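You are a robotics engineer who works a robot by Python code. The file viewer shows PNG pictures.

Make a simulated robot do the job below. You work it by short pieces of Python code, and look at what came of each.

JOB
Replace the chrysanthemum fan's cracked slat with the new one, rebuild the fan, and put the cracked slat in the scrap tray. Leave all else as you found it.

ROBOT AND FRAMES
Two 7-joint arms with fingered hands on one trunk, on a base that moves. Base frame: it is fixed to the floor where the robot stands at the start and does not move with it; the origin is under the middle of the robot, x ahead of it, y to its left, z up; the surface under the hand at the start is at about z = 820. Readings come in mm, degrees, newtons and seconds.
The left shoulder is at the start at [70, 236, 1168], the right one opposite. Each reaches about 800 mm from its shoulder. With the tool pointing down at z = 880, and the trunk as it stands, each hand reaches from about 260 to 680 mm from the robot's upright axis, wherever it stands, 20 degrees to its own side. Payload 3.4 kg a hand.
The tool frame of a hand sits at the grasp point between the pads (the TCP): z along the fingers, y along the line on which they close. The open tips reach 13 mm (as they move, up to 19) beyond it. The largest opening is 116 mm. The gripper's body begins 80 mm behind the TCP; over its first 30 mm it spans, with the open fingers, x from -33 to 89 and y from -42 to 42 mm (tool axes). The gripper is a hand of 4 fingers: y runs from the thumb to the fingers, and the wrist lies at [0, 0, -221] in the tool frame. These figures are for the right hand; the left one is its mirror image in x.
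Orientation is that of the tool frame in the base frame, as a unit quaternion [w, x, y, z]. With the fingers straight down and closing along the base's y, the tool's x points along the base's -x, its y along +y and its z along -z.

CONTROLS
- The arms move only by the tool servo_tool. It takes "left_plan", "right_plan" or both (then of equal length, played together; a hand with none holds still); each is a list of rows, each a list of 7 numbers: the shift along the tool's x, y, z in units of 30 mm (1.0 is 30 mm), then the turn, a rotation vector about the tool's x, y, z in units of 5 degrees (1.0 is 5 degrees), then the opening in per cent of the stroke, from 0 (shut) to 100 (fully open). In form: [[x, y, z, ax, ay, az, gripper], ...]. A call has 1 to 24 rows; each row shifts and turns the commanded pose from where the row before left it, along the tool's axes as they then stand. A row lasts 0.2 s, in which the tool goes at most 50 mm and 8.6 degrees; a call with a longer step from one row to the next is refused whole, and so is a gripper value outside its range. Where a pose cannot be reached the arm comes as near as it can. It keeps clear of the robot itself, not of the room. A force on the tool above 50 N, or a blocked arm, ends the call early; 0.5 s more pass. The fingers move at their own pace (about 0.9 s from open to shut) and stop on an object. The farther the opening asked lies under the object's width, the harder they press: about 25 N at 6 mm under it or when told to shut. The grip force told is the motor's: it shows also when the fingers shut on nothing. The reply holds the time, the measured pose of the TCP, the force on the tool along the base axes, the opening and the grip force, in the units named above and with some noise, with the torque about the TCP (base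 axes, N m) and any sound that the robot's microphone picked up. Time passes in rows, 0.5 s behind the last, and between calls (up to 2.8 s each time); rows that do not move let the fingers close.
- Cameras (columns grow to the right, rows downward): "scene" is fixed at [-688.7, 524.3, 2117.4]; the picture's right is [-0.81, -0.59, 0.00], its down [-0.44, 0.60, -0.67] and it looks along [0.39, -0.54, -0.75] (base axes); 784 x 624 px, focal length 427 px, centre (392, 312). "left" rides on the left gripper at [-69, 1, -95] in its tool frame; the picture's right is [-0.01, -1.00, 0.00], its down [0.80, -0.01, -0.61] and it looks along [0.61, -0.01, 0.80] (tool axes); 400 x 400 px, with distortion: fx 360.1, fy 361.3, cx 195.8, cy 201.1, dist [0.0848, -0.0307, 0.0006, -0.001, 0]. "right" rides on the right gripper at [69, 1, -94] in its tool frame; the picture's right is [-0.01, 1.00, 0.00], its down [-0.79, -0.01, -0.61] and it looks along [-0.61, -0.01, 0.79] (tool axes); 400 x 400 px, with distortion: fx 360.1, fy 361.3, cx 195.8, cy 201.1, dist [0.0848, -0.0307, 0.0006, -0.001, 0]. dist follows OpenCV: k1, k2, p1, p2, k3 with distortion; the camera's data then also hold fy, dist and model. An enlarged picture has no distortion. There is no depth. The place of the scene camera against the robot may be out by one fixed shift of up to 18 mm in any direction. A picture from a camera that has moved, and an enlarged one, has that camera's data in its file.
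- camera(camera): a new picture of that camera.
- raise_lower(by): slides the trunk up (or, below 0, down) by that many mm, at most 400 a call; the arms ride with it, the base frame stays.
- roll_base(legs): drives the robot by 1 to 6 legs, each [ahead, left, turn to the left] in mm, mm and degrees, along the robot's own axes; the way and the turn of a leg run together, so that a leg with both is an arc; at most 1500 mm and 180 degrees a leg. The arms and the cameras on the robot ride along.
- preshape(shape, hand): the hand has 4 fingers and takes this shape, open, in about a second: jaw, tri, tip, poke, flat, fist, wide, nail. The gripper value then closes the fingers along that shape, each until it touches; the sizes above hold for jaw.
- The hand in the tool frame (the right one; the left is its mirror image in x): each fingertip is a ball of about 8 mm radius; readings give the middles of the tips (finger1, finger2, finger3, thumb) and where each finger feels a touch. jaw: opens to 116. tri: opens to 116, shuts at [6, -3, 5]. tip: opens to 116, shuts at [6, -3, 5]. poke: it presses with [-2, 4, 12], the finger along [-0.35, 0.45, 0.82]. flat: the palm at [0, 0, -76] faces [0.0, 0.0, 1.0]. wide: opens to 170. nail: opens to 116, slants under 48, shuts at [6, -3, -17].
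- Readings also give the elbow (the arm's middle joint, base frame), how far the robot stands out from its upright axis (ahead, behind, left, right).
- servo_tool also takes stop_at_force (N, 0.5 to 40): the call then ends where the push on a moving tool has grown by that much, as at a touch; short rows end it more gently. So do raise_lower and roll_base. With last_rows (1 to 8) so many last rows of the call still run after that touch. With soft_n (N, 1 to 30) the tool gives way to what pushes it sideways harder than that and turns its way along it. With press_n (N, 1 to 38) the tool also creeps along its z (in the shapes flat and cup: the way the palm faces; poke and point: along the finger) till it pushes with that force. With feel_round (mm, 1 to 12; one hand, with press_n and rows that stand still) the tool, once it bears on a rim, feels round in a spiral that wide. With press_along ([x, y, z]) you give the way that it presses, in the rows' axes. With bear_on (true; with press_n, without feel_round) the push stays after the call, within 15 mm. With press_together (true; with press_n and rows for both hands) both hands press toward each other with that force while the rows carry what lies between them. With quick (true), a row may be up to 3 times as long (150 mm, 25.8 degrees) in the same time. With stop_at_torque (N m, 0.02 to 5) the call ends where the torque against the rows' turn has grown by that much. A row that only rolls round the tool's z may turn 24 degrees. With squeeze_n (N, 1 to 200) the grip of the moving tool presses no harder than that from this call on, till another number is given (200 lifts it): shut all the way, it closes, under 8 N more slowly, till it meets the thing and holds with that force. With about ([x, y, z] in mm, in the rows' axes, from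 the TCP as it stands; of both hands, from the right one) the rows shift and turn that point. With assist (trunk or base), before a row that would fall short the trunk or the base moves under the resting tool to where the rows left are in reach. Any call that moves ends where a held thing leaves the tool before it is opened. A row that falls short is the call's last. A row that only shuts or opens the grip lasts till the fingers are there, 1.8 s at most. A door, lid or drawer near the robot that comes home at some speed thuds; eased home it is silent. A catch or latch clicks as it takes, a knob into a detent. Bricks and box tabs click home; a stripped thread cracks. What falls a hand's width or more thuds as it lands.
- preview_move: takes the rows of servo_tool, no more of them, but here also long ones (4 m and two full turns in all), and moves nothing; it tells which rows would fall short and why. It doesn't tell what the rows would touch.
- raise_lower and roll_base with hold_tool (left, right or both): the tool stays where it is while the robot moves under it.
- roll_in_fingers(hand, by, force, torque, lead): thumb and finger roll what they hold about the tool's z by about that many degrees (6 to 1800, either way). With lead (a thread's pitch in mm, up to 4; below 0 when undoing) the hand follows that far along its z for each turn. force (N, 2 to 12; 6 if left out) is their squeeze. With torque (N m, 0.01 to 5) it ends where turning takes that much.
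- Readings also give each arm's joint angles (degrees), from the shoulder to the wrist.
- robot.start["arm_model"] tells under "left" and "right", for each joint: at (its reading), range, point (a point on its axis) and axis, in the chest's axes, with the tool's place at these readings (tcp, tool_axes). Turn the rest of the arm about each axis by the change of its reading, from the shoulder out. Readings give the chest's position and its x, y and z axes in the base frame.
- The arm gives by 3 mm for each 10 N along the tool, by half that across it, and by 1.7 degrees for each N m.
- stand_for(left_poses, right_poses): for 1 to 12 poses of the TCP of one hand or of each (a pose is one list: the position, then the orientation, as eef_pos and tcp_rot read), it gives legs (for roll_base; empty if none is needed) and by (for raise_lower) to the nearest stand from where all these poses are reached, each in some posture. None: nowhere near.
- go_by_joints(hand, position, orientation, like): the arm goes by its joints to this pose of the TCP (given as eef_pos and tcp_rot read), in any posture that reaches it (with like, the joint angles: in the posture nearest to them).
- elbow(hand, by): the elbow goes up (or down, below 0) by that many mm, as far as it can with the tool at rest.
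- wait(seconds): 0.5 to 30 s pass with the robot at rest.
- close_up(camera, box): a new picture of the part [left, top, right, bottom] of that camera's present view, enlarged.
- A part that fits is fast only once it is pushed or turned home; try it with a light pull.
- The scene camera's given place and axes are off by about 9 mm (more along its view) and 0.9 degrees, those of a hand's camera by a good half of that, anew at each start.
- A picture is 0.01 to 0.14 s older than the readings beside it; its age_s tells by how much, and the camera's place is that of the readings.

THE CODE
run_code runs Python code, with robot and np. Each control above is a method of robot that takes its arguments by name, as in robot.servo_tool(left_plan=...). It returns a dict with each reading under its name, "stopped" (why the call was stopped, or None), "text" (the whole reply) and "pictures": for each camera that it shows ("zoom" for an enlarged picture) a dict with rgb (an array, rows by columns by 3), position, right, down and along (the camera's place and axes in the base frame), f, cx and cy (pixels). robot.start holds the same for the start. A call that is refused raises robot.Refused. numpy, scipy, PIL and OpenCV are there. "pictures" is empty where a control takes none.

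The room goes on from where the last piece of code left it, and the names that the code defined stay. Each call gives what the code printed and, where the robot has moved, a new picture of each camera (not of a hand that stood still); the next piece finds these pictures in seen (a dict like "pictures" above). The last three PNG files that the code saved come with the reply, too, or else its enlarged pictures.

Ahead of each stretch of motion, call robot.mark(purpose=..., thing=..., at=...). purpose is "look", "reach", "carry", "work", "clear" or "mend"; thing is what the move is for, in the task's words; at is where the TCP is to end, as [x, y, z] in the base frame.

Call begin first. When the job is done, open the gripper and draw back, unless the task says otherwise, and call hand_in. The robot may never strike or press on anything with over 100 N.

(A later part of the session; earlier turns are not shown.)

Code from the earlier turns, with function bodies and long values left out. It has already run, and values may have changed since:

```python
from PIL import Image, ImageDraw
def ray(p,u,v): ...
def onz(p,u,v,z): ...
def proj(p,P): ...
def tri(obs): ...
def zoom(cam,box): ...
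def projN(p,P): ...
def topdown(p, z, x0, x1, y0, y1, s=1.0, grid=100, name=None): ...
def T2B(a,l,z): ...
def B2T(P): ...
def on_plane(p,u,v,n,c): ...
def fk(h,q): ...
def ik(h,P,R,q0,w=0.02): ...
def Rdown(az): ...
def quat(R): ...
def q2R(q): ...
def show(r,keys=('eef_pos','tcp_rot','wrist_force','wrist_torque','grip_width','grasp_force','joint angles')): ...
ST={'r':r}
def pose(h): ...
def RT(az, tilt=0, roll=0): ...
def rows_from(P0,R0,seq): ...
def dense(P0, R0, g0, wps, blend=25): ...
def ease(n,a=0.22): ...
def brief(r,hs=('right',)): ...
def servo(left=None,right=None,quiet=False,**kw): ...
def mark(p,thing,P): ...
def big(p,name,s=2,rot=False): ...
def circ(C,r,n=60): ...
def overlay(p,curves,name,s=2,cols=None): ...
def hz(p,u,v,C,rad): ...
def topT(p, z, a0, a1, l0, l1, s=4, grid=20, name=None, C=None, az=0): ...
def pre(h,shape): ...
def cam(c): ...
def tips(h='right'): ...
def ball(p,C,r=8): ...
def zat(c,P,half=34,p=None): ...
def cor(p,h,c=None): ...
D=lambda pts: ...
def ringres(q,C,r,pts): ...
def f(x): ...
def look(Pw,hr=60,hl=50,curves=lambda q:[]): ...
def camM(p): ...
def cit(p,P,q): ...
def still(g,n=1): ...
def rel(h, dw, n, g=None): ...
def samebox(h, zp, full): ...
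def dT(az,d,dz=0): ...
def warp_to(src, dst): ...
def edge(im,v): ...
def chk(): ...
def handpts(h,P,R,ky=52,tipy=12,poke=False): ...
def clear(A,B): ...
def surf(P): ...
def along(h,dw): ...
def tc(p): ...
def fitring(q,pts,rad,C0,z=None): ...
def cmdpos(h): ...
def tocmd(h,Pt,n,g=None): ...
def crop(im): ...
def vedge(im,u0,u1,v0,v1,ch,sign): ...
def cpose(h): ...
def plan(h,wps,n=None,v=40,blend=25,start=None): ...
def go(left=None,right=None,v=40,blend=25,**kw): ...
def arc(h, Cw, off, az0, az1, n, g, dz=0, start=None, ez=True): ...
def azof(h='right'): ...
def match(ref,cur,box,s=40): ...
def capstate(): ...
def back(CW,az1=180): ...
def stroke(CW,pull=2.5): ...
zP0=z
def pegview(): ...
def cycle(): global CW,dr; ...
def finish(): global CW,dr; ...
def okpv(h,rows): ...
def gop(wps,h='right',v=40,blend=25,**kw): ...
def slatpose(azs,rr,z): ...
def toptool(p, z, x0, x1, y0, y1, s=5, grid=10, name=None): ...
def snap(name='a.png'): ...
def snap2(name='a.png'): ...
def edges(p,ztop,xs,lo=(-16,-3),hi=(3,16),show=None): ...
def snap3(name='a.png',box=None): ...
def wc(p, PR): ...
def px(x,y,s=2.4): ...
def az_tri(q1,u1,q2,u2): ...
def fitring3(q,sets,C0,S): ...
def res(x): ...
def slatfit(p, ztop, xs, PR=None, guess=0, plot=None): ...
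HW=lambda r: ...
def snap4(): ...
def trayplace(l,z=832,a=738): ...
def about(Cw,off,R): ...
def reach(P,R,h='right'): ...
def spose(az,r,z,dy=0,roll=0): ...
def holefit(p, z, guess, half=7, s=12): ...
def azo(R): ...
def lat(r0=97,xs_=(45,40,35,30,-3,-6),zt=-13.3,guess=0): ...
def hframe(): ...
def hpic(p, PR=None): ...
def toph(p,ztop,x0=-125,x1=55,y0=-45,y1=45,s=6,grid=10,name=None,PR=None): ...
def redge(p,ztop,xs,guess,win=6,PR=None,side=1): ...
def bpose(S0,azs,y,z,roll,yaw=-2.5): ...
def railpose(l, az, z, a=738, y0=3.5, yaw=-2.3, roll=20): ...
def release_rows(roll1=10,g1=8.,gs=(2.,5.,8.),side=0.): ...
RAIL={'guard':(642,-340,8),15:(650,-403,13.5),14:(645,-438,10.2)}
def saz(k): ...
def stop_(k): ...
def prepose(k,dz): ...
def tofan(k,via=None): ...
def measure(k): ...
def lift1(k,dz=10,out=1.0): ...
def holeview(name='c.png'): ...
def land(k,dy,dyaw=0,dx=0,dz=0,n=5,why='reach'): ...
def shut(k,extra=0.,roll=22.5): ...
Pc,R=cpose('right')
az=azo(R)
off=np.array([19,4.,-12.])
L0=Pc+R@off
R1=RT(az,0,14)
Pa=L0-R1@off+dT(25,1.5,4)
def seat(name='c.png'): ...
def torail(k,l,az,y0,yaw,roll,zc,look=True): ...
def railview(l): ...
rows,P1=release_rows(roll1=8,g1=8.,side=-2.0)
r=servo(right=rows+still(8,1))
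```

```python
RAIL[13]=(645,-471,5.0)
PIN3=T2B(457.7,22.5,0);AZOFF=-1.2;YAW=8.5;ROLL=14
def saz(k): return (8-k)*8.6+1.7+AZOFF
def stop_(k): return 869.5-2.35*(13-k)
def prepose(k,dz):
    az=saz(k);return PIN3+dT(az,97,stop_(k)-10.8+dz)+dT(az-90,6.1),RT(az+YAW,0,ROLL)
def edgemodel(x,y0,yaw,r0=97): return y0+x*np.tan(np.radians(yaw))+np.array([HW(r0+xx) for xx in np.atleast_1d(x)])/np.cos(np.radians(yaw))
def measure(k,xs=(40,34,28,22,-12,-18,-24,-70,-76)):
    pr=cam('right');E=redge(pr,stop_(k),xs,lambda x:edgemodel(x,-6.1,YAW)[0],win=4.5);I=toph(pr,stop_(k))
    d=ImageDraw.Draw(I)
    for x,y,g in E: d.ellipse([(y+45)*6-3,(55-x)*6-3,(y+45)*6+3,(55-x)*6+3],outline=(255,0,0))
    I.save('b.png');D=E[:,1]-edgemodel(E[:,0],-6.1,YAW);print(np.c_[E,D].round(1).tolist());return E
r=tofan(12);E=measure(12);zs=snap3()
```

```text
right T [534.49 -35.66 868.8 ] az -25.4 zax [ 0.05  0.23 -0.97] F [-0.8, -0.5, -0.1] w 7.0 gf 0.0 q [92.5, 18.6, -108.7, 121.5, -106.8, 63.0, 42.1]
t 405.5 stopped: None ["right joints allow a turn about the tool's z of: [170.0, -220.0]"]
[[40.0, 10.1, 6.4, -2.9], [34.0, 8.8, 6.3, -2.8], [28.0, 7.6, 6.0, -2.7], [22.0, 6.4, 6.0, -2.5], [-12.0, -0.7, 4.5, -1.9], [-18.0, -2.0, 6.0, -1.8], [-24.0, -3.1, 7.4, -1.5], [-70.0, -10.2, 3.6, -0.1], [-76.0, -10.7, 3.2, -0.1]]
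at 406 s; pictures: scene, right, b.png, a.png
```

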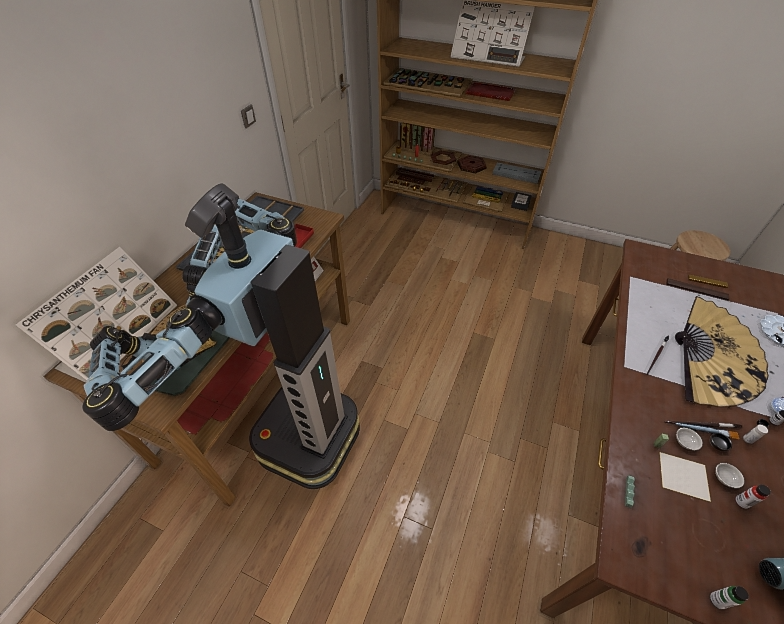

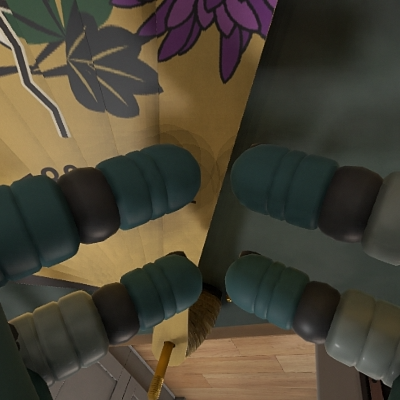

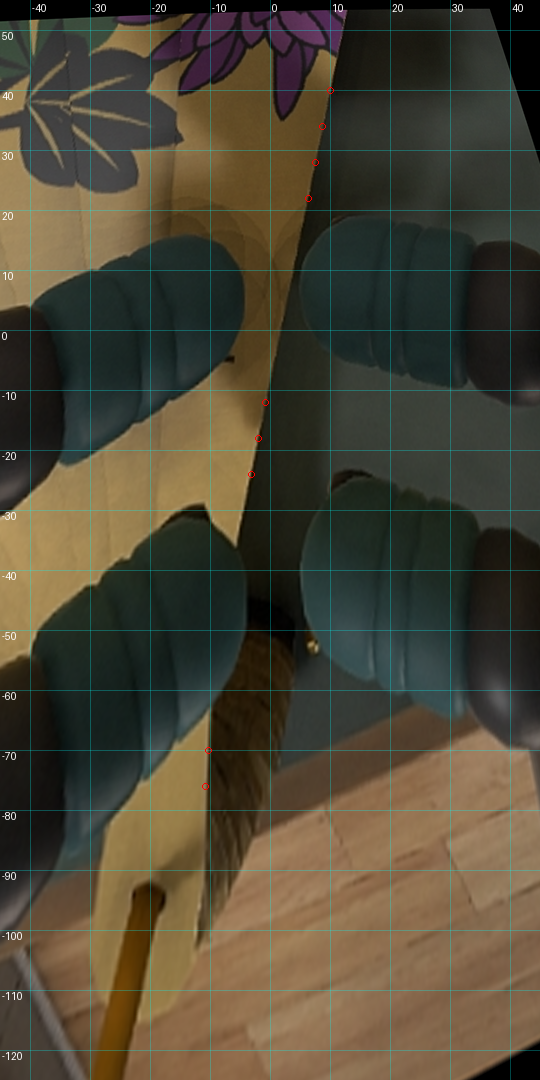

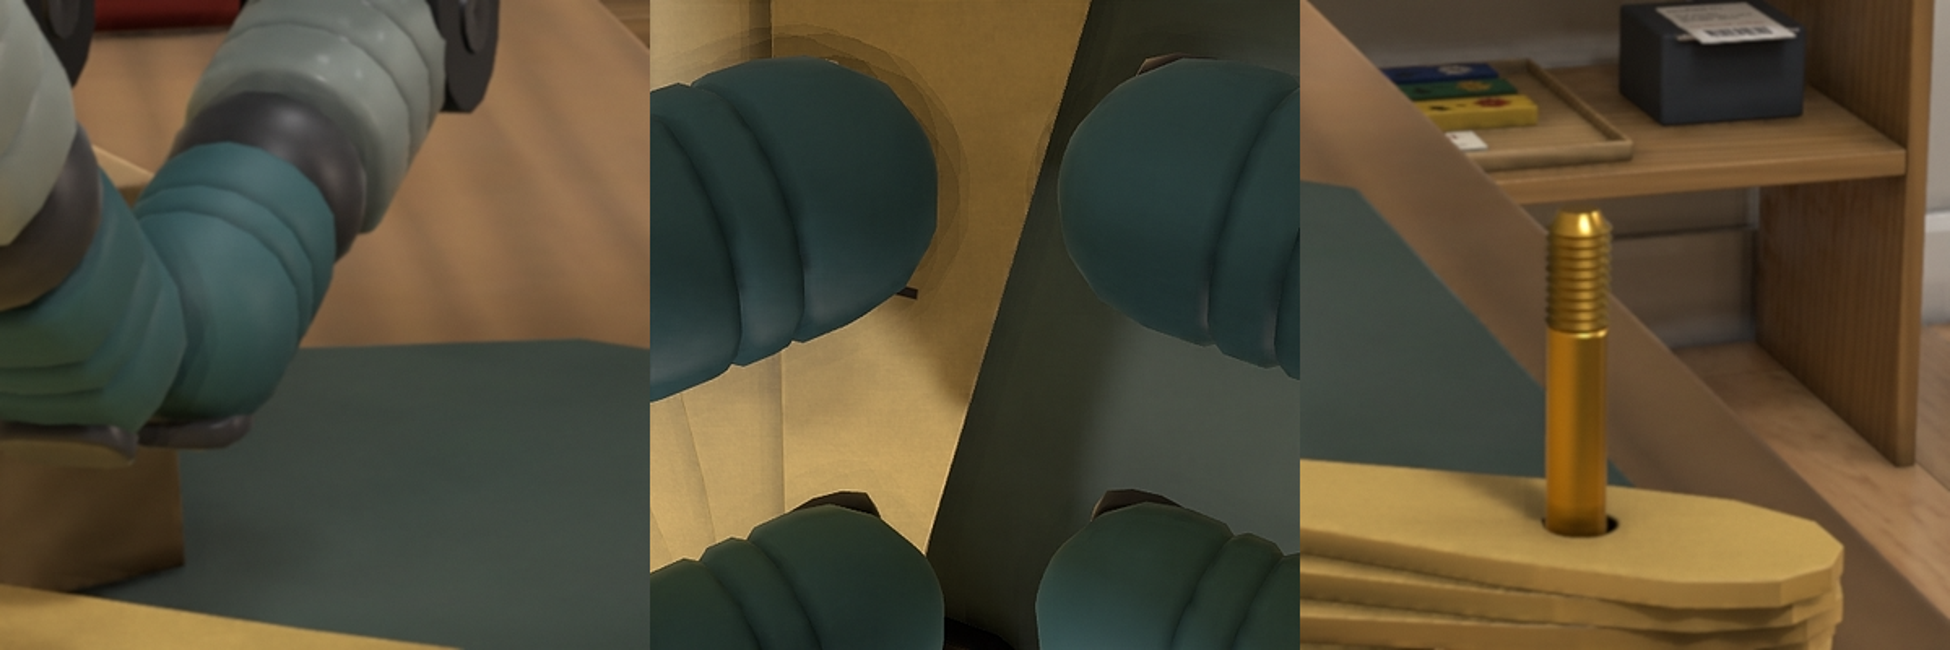

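```python
def land(k,dy,dyaw=0,dx=0,dz=0,n=5,why='reach'):
    P,R=pose('right');az=azo(R)
    Pt=P*np.array([1,1,0])+dT(az-90,dy,stop_(k)-13.3+dz)+dT(az,dx);Rt=RT(az+dyaw,0,ROLL)
    mark(why,'slat %d'%k,Pt)
    rows=plan('right',[(Pt,Rt,5.5)],n=n)
    for r_ in rows:r_[6]=5.5
    r=servo(right=rows,stop_at_force=15);print(r['right_fingertips']);heights();return r
def heights():
    P,R=pose('right');az=azo(R);T=tips();print('tips (y,z):',[(round(float((t-P)@dT(az-90,1)),1),round(float(t[2]),1)) for t in T])
r=land(12,-2.1);E=measure(12,(44,38,32,-4,-8,-60,-66));zs=snap3()
```

```text
right T [535.95 -33.73 854.7 ] az -25.6 zax [ 0.06  0.24 -0.97] F [0.8, -0.5, 4.7] w 7.2 gf 0.0 q [91.0, 17.7, -110.1, 120.6, -110.0, 62.1, 43.3]
t 406.8 stopped: None ['right_touch: [[19.4, 6.1, -11.7], -, [-20.1, -7.7, -9.1], [23.3, -7.9, -10.1]]', "right joints allow a turn about the tool's z of: [180.0, -220.0]"]
[[19.5, 11.3, -18.3], [-19.4, 10.3, -18.0], [-19.1, -11.8, -18.5], [18.9, -10.9, -18.5]]
tips (y,z): [(15.4, 869.8), (14.4, 869.5), (-6.9, 875.4), (-6.0, 875.4)]
[[44.0, 13.7, 9.8, -0.2], [38.0, 12.4, 9.0, -0.2], [32.0, 11.2, 8.2, 0.0], [-4.0, 3.8, 5.2, 0.8], [-8.0, 3.1, 4.8, 1.0], [-60.0, -6.5, 4.9, 2.3], [-66.0, -7.0, 4.4, 2.7]]
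at 407 s; pictures: scene, right, b.png, a.png
```

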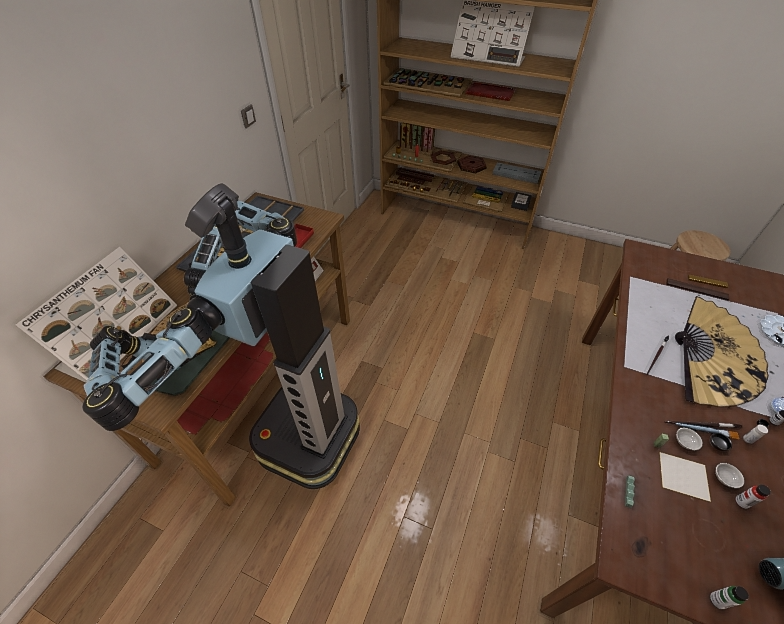

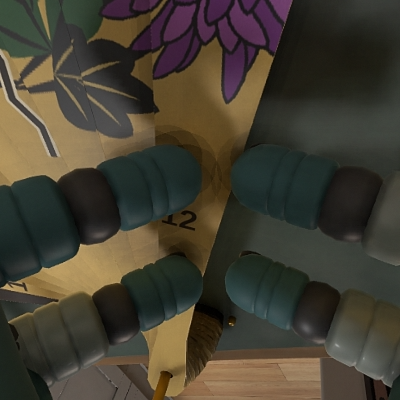

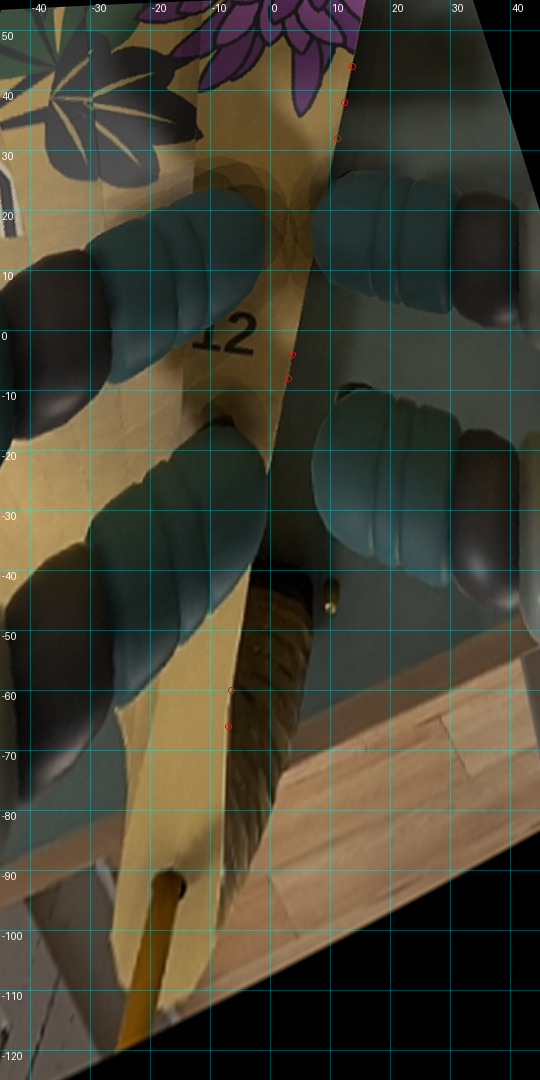

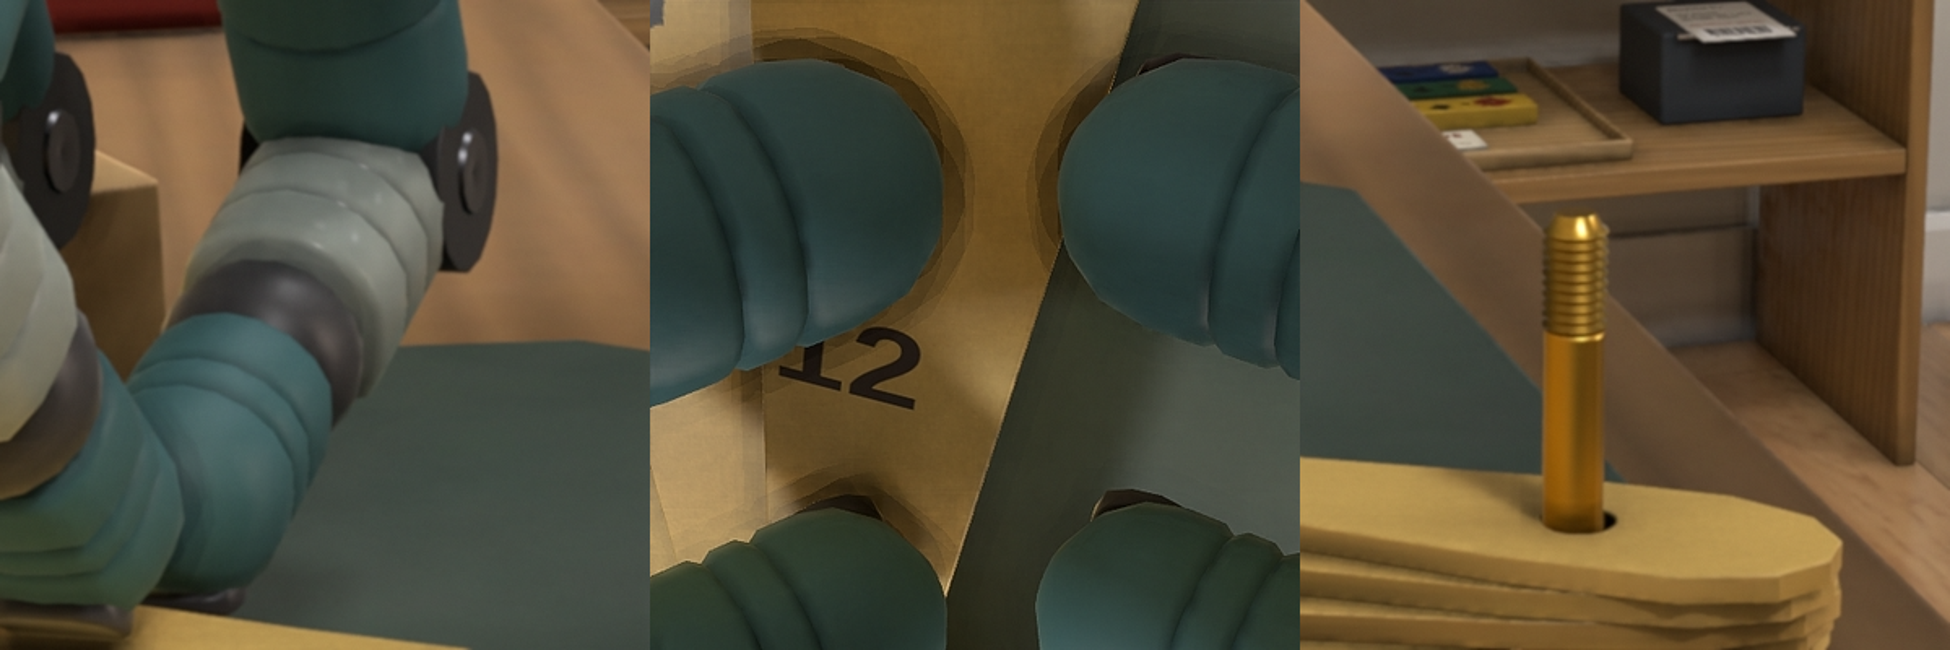

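```python
def shut(k,shift=3.7,dz=0.3,sq=10):
    Pc,Rc=cpose('right');az=azo(Rc);P1=Pc+dT(az-90,-shift,dz)
    mark('reach','slat %d'%k,P1)
    rows=tocmd('right',P1,3,0)
    r=servo(right=rows+still(0,2),squeeze_n=sq);print(r['right_fingertips']);heights();return r
r=shut(12,3.9);E=measure(12,(44,38,32,-4,-8,-60,-66));zs=snap3()
```

```text
right T [536.53 -30.68 855.6 ] az -25.8 zax [ 0.06  0.24 -0.97] F [-2.4, -4.1, 5.0] w 0.0 gf 4.4 q [90.9, 17.2, -109.9, 119.9, -109.8, 62.2, 43.3]
t 408.1 stopped: None ['right_touch: [[20.1, 7.2, -11.4], -, -, [14.8, -1.1, -12.0]]', "right joints allow a turn about the tool's z of: [180.0, -220.0]"]
[[19.0, 9.9, -18.8], [-19.1, 6.0, -19.2], [-19.1, -6.6, -19.2], [19.0, -5.5, -18.6]]
tips (y,z): [(14.2, 871.5), (10.5, 872.6), (-1.7, 875.7), (-0.8, 875.1)]
[[44.0, 14.3, 9.7, 0.4], [38.0, 13.0, 8.8, 0.4], [32.0, 11.8, 7.3, 0.6], [-4.0, 4.3, 4.7, 1.3], [-8.0, 3.4, 4.4, 1.3], [-60.0, -5.9, 5.3, 2.9], [-66.0, -6.9, 4.5, 2.8]]
at 408 s; pictures: scene, right, b.png, a.png
```

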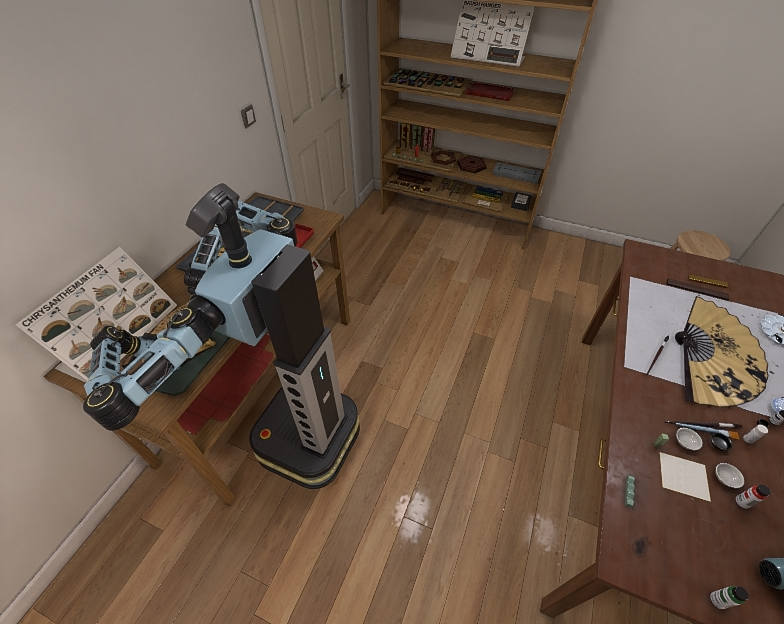

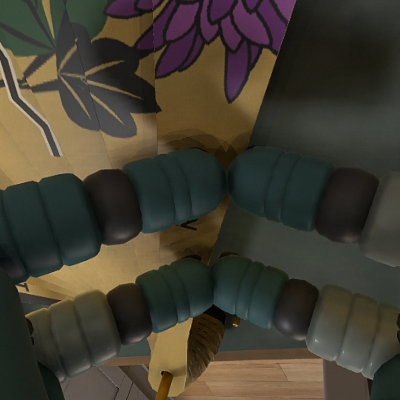

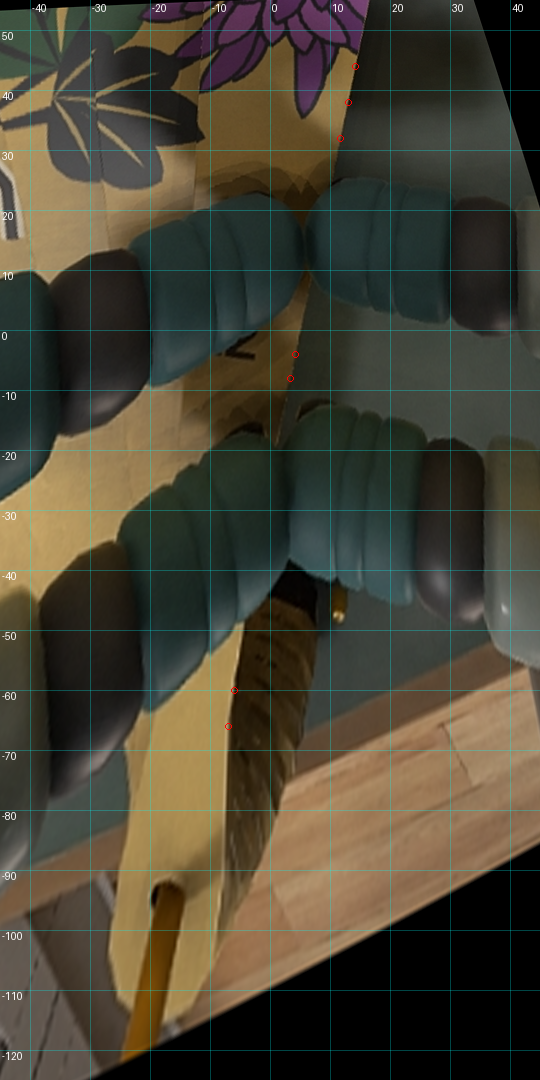

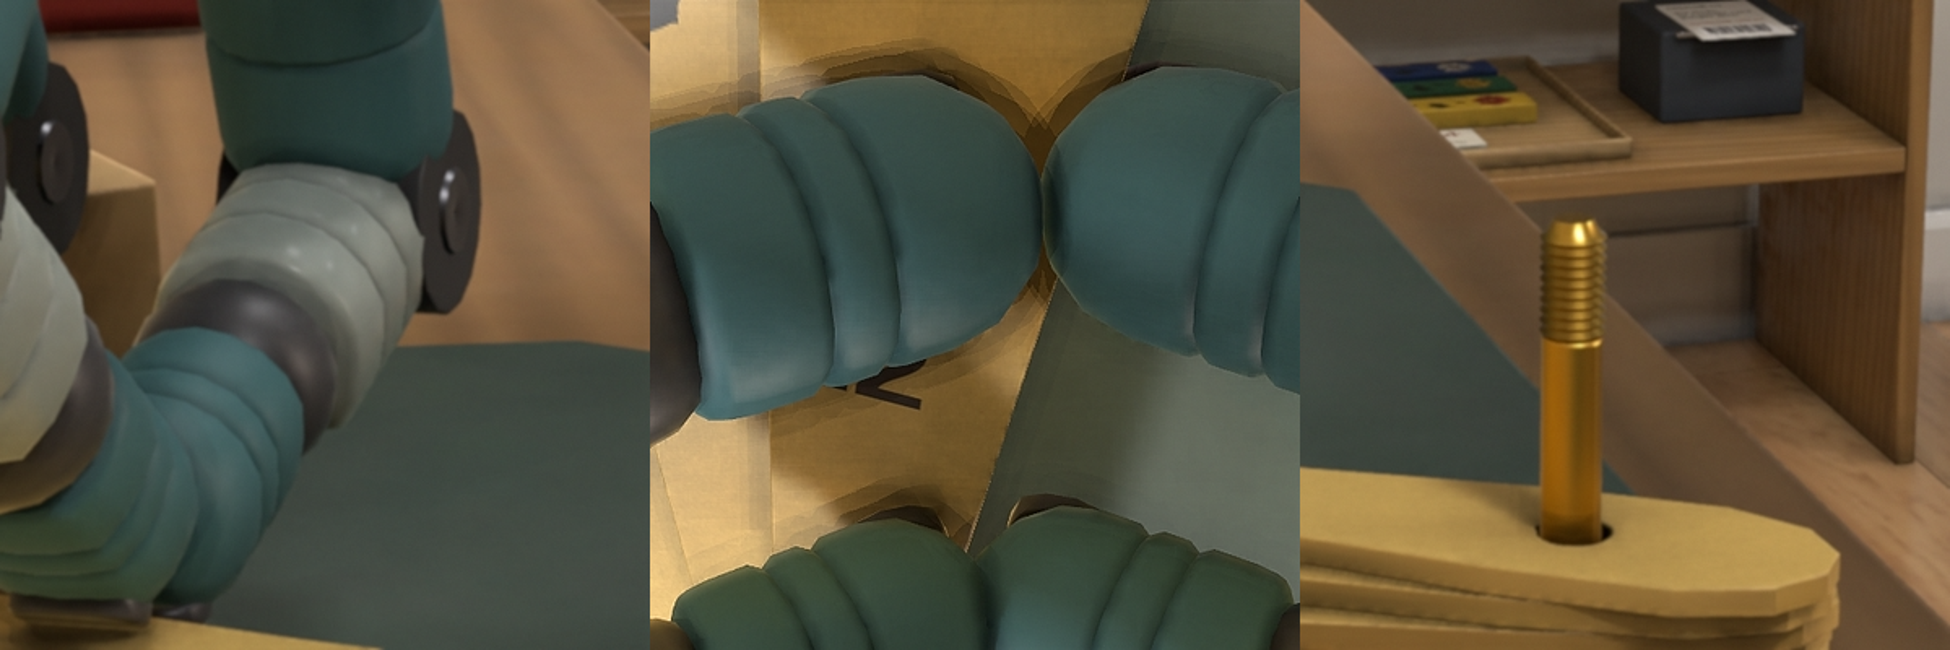

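```python
def dip(k,roll,dz=0,shift=0,n=3,**kw):
    Pc,Rc=cpose('right');az=azo(Rc);ft=np.array(ST['r']['right_fingertips'])
    off=np.array([0,ft[2:,1].mean()+2,ft[2:,2].mean()+9]);L0=Pc+Rc@off;R1=RT(az,0,roll);P1=L0-R1@off+dT(az-90,-shift,dz)
    mark('reach','slat %d'%k,P1)
    r=servo(right=plan('right',[(P1,R1,0)],n=n)+still(0,1),**kw);print(r['right_fingertips']);heights();return r
r=dip(12,19,-0.6);E=measure(12,(44,38,32,-4,-8,-60,-66));zs=snap3()
```

```text
right T [536.56 -30.07 857.2 ] az -25.6 zax [ 0.07  0.32 -0.94] F [-3.1, -7.3, 8.8] w 0.4 gf 5.0 q [89.9, 20.5, -110.7, 123.1, -116.0, 58.7, 45.4]
t 409.2 stopped: None ['right_touch: [[20.3, 6.3, -12.6], -, [-18.2, -5.1, -9.3], [13.1, -1.0, -11.1]]', "right joints allow a turn about the tool's z of: [180.0, -260.0]"]
[[19.0, 9.9, -18.8], [-19.9, 7.4, -17.5], [-19.2, -8.8, -17.7], [19.0, -5.5, -18.6]]
tips (y,z): [(15.5, 871.7), (12.7, 871.3), (-2.5, 876.8), (0.9, 876.6)]
[[44.0, 15.0, 7.7, 1.1], [38.0, 13.8, 7.8, 1.2], [32.0, 12.6, 6.0, 1.4], [-4.0, 4.8, 3.9, 1.8], [-8.0, 4.0, 4.0, 1.9], [-60.0, -5.6, 4.6, 3.2], [-66.0, -7.0, 4.3, 2.7]]
at 409 s; pictures: scene, right, b.png, a.png
```

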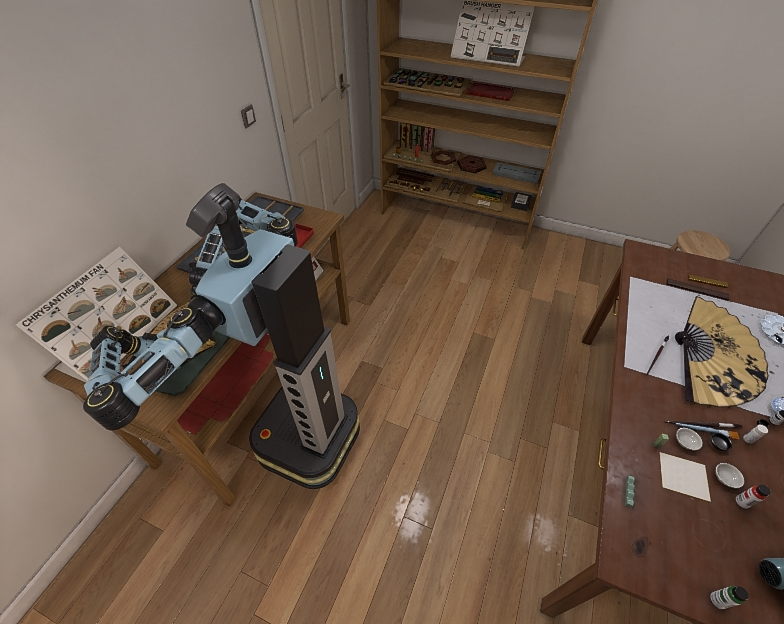

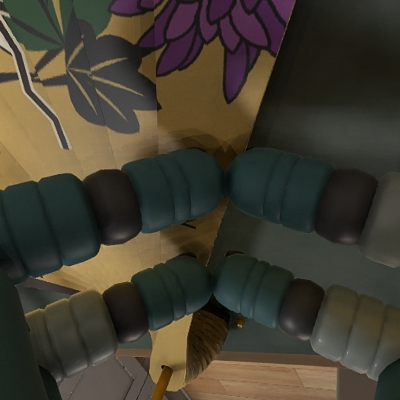

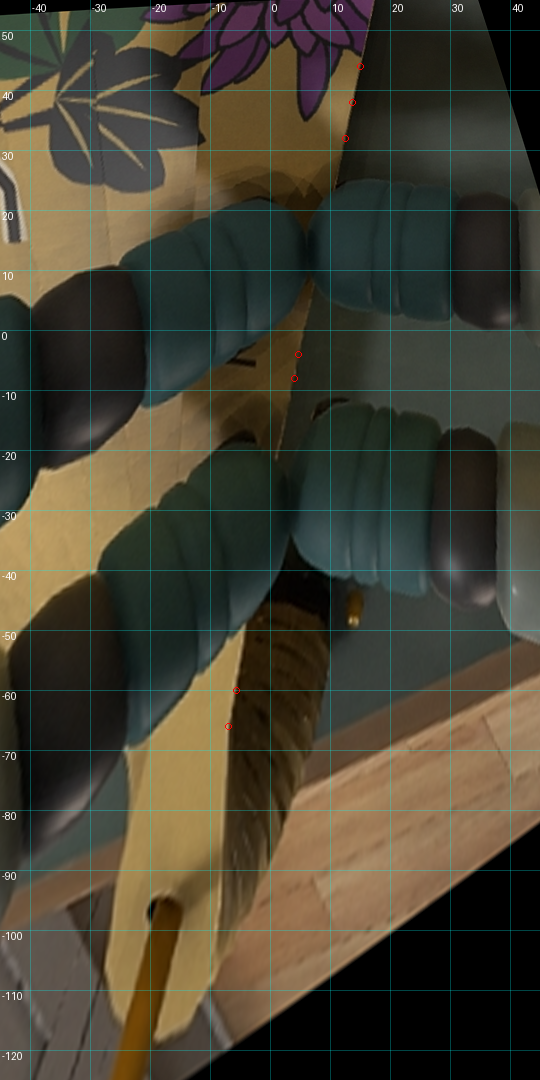

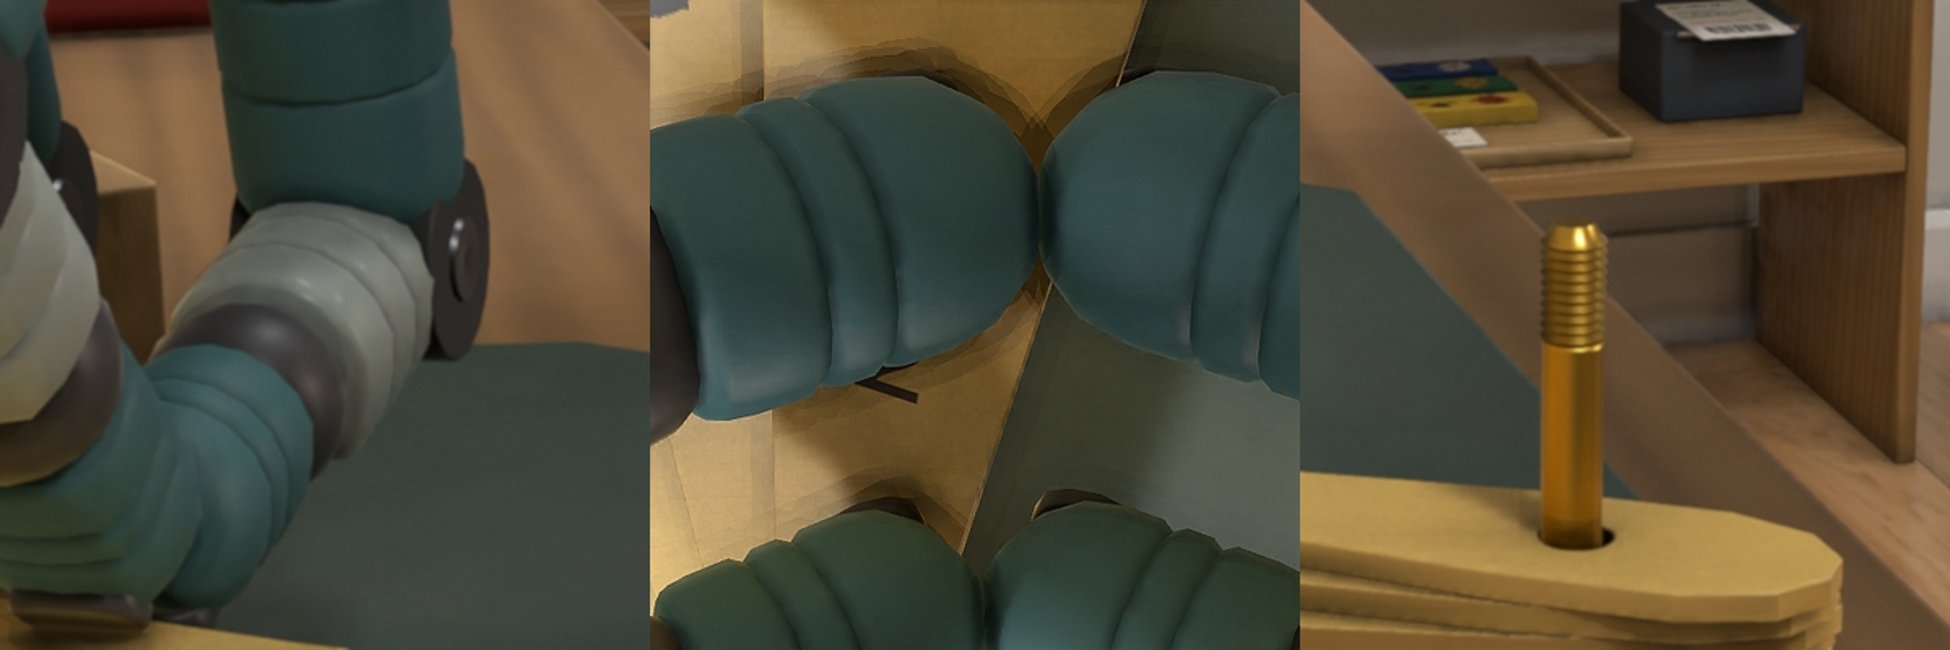

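```python
r=dip(12,25,0.3,-1.0,squeeze_n=11);E=measure(12,(44,38,32,-4,-8,-60,-66));zs=snap3()
```

```text
right T [536.49 -29.95 857.5 ] az -25.4 zax [ 0.09  0.41 -0.91] F [-1.8, -4.0, 6.6] w 0.4 gf 5.0 q [88.0, 24.6, -111.8, 126.9, -124.8, 55.3, 48.6]
t 410.2 stopped: None ['right_touch: [[20.1, 4.6, -14.7], -, [-18.2, -4.8, -9.3], [15.0, -2.5, -9.9]]', "right joints allow a turn about the tool's z of: [180.0, -300.0]"]
[[18.9, 9.5, -19.1], [-19.9, 7.4, -17.5], [-19.2, -8.8, -17.7], [19.0, -5.5, -18.6]]
tips (y,z): [(16.7, 870.8), (14.1, 870.3), (-0.5, 877.3), (2.8, 876.7)]
[[44.0, 15.1, 5.8, 1.2], [38.0, 13.8, 5.2, 1.2], [32.0, 12.6, 4.0, 1.4], [-4.0, 4.9, 3.9, 1.9], [-8.0, 4.0, 3.2, 1.9], [-60.0, -6.1, 4.0, 2.7], [-66.0, -7.1, 3.4, 2.6]]
at 410 s; pictures: scene, right, b.png, a.png
```

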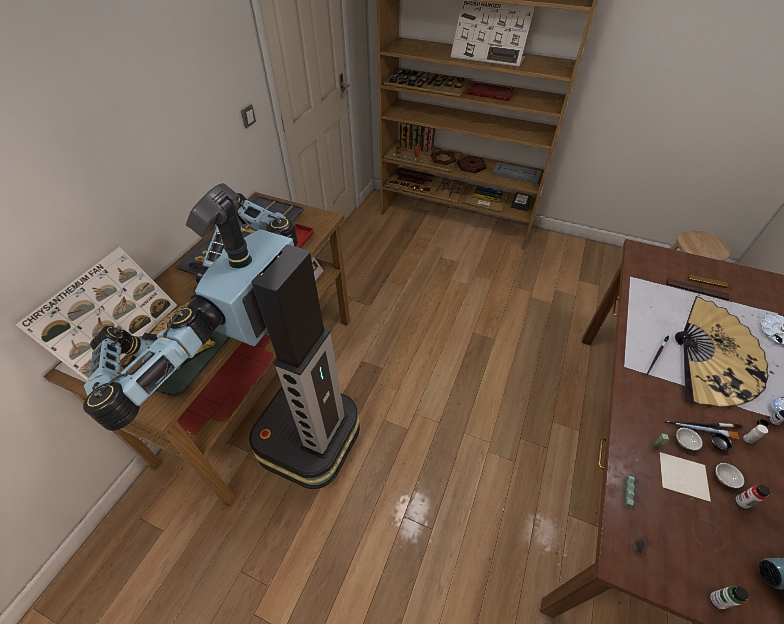

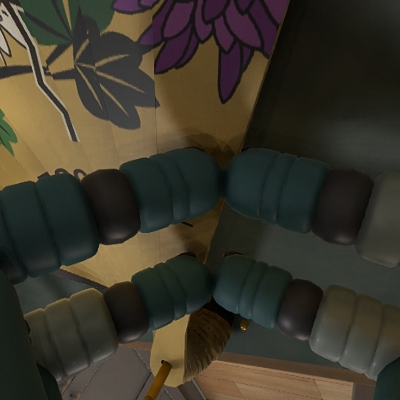

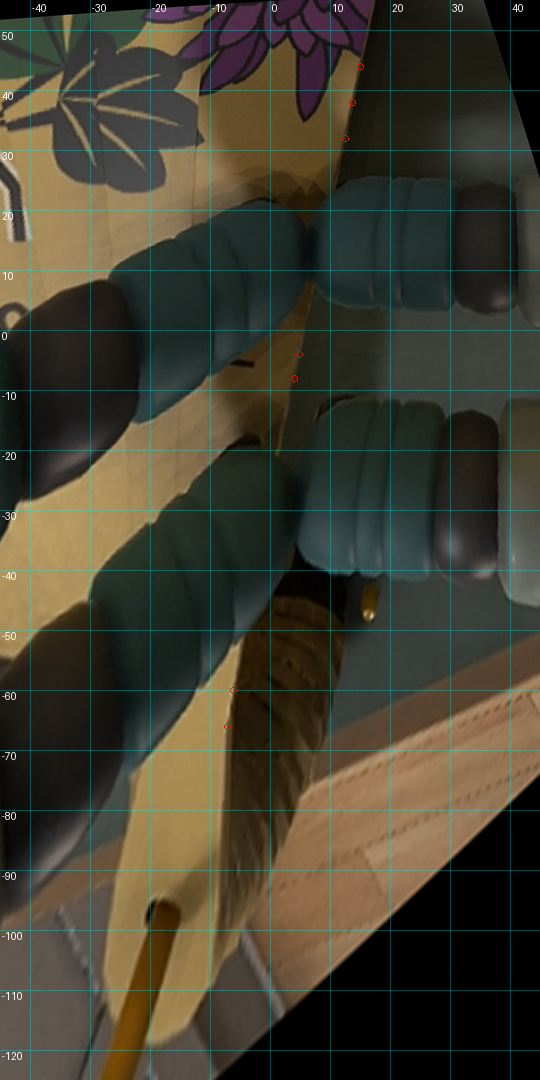

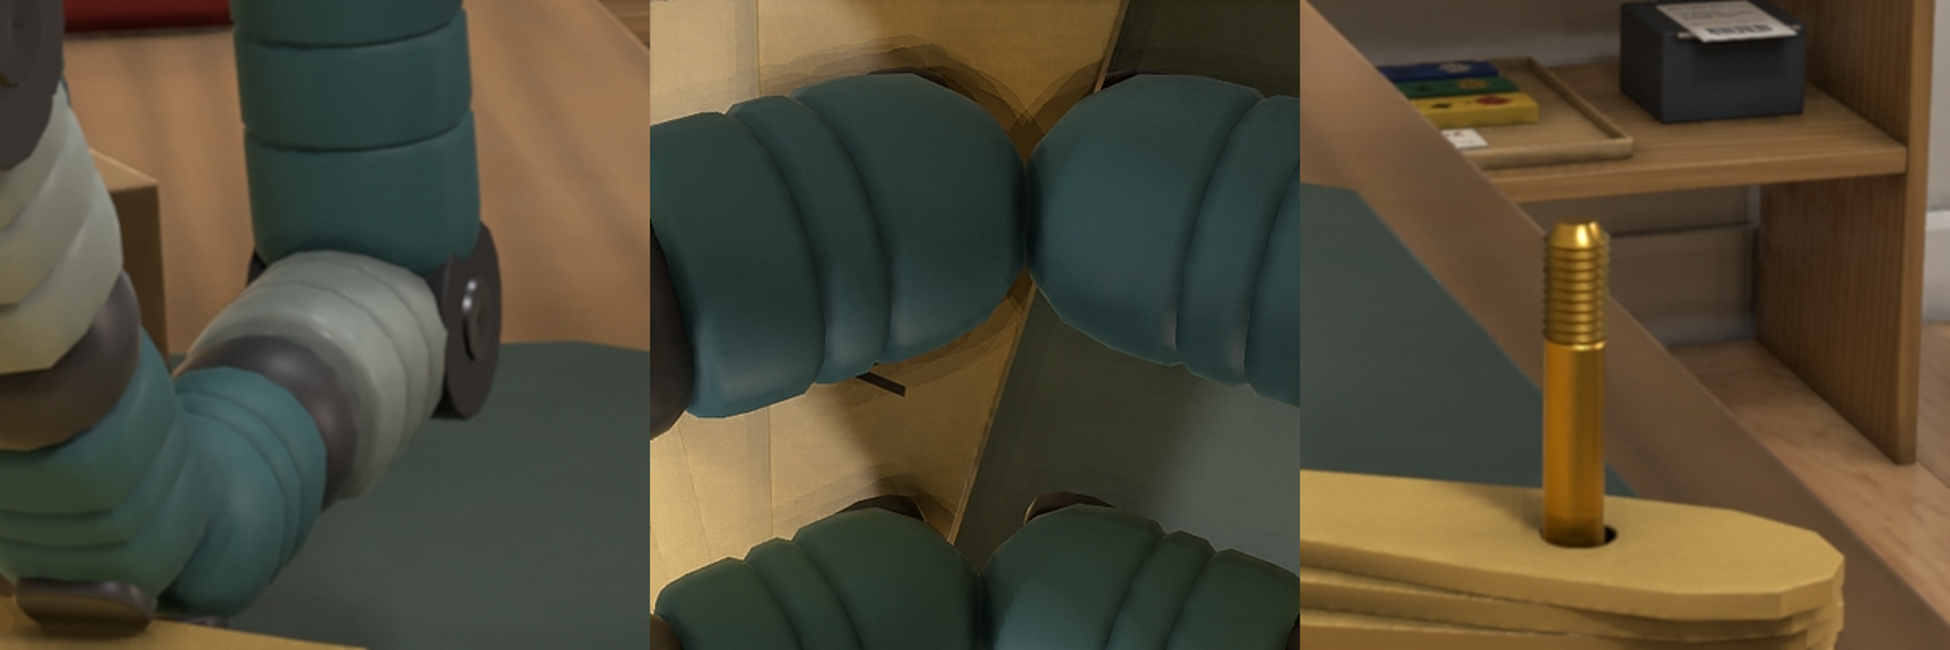

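```python
G0=12.;ROLL=13.5
def land(k,dy,dyaw=0,dx=0,dz=0,n=5,why='reach'):
    P,R=pose('right');az=azo(R)
    Pt=P*np.array([1,1,0])+dT(az-90,dy,stop_(k)-14.7+dz)+dT(az,dx);Rt=RT(az+dyaw,0,ROLL)
    mark(why,'slat %d'%k,Pt)
    rows=plan('right',[(Pt,Rt,G0)],n=n)
    for r_ in rows:r_[6]=G0
    r=servo(right=rows,stop_at_force=15);print(r['right_fingertips']);heights();return r
Y0=-3.7
def measure(k,xs=(44,38,32,-4,-8,-60,-66)):
    pr=cam('right');E=redge(pr,stop_(k),xs,lambda x:edgemodel(x,Y0,YAW-1)[0],win=4.5);I=toph(pr,stop_(k))
    d=ImageDraw.Draw(I)
    for x,y,g in E: d.ellipse([(y+45)*6-3,(55-x)*6-3,(y+45)*6+3,(55-x)*6+3],outline=(255,0,0))
    I.save('b.png');m=E[:,0]>-30;c=np.polyfit(E[m,0],E[m,1],1);print(E.round(1).tolist());print('edge at 19: %.1f  at -19: %.1f  slope %.1f'%(np.polyval(c,19),np.polyval(c,-19),np.degrees(np.arctan(c[0]))));return E
r=land(12,-0.8,why='mend');E=measure(12);zs=snap3()
```

```text
right T [535.71 -31.11 853.2 ] az -25.4 zax [ 0.05  0.23 -0.97] F [-2.0, -4.6, 2.7] w 10.9 gf 5.0 q [90.1, 16.9, -109.7, 119.2, -109.4, 62.4, 42.3]
t 413.0 stopped: None ['right_touch: [[20.5, 6.9, -15.4], -, -, [16.7, -7.6, -11.9]]', "right joints allow a turn about the tool's z of: [180.0, -220.0]"]
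[[19.2, 9.9, -21.1], [-18.7, 7.1, -22.1], [-18.6, -7.9, -21.8], [18.0, -11.1, -20.8]]
tips (y,z): [(14.6, 871.3), (12.1, 873.0), (-2.5, 876.3), (-5.8, 876.0)]
[[44.0, 15.2, 9.3], [38.0, 13.9, 8.6], [32.0, 12.6, 8.3], [-4.0, 4.8, 4.9], [-8.0, 3.9, 4.3], [-60.0, -5.9, 5.0], [-66.0, -6.9, 4.4]]
edge at 19: 9.8  at -19: 1.5  slope 12.2
at 413 s; pictures: scene, right, b.png, a.png
```

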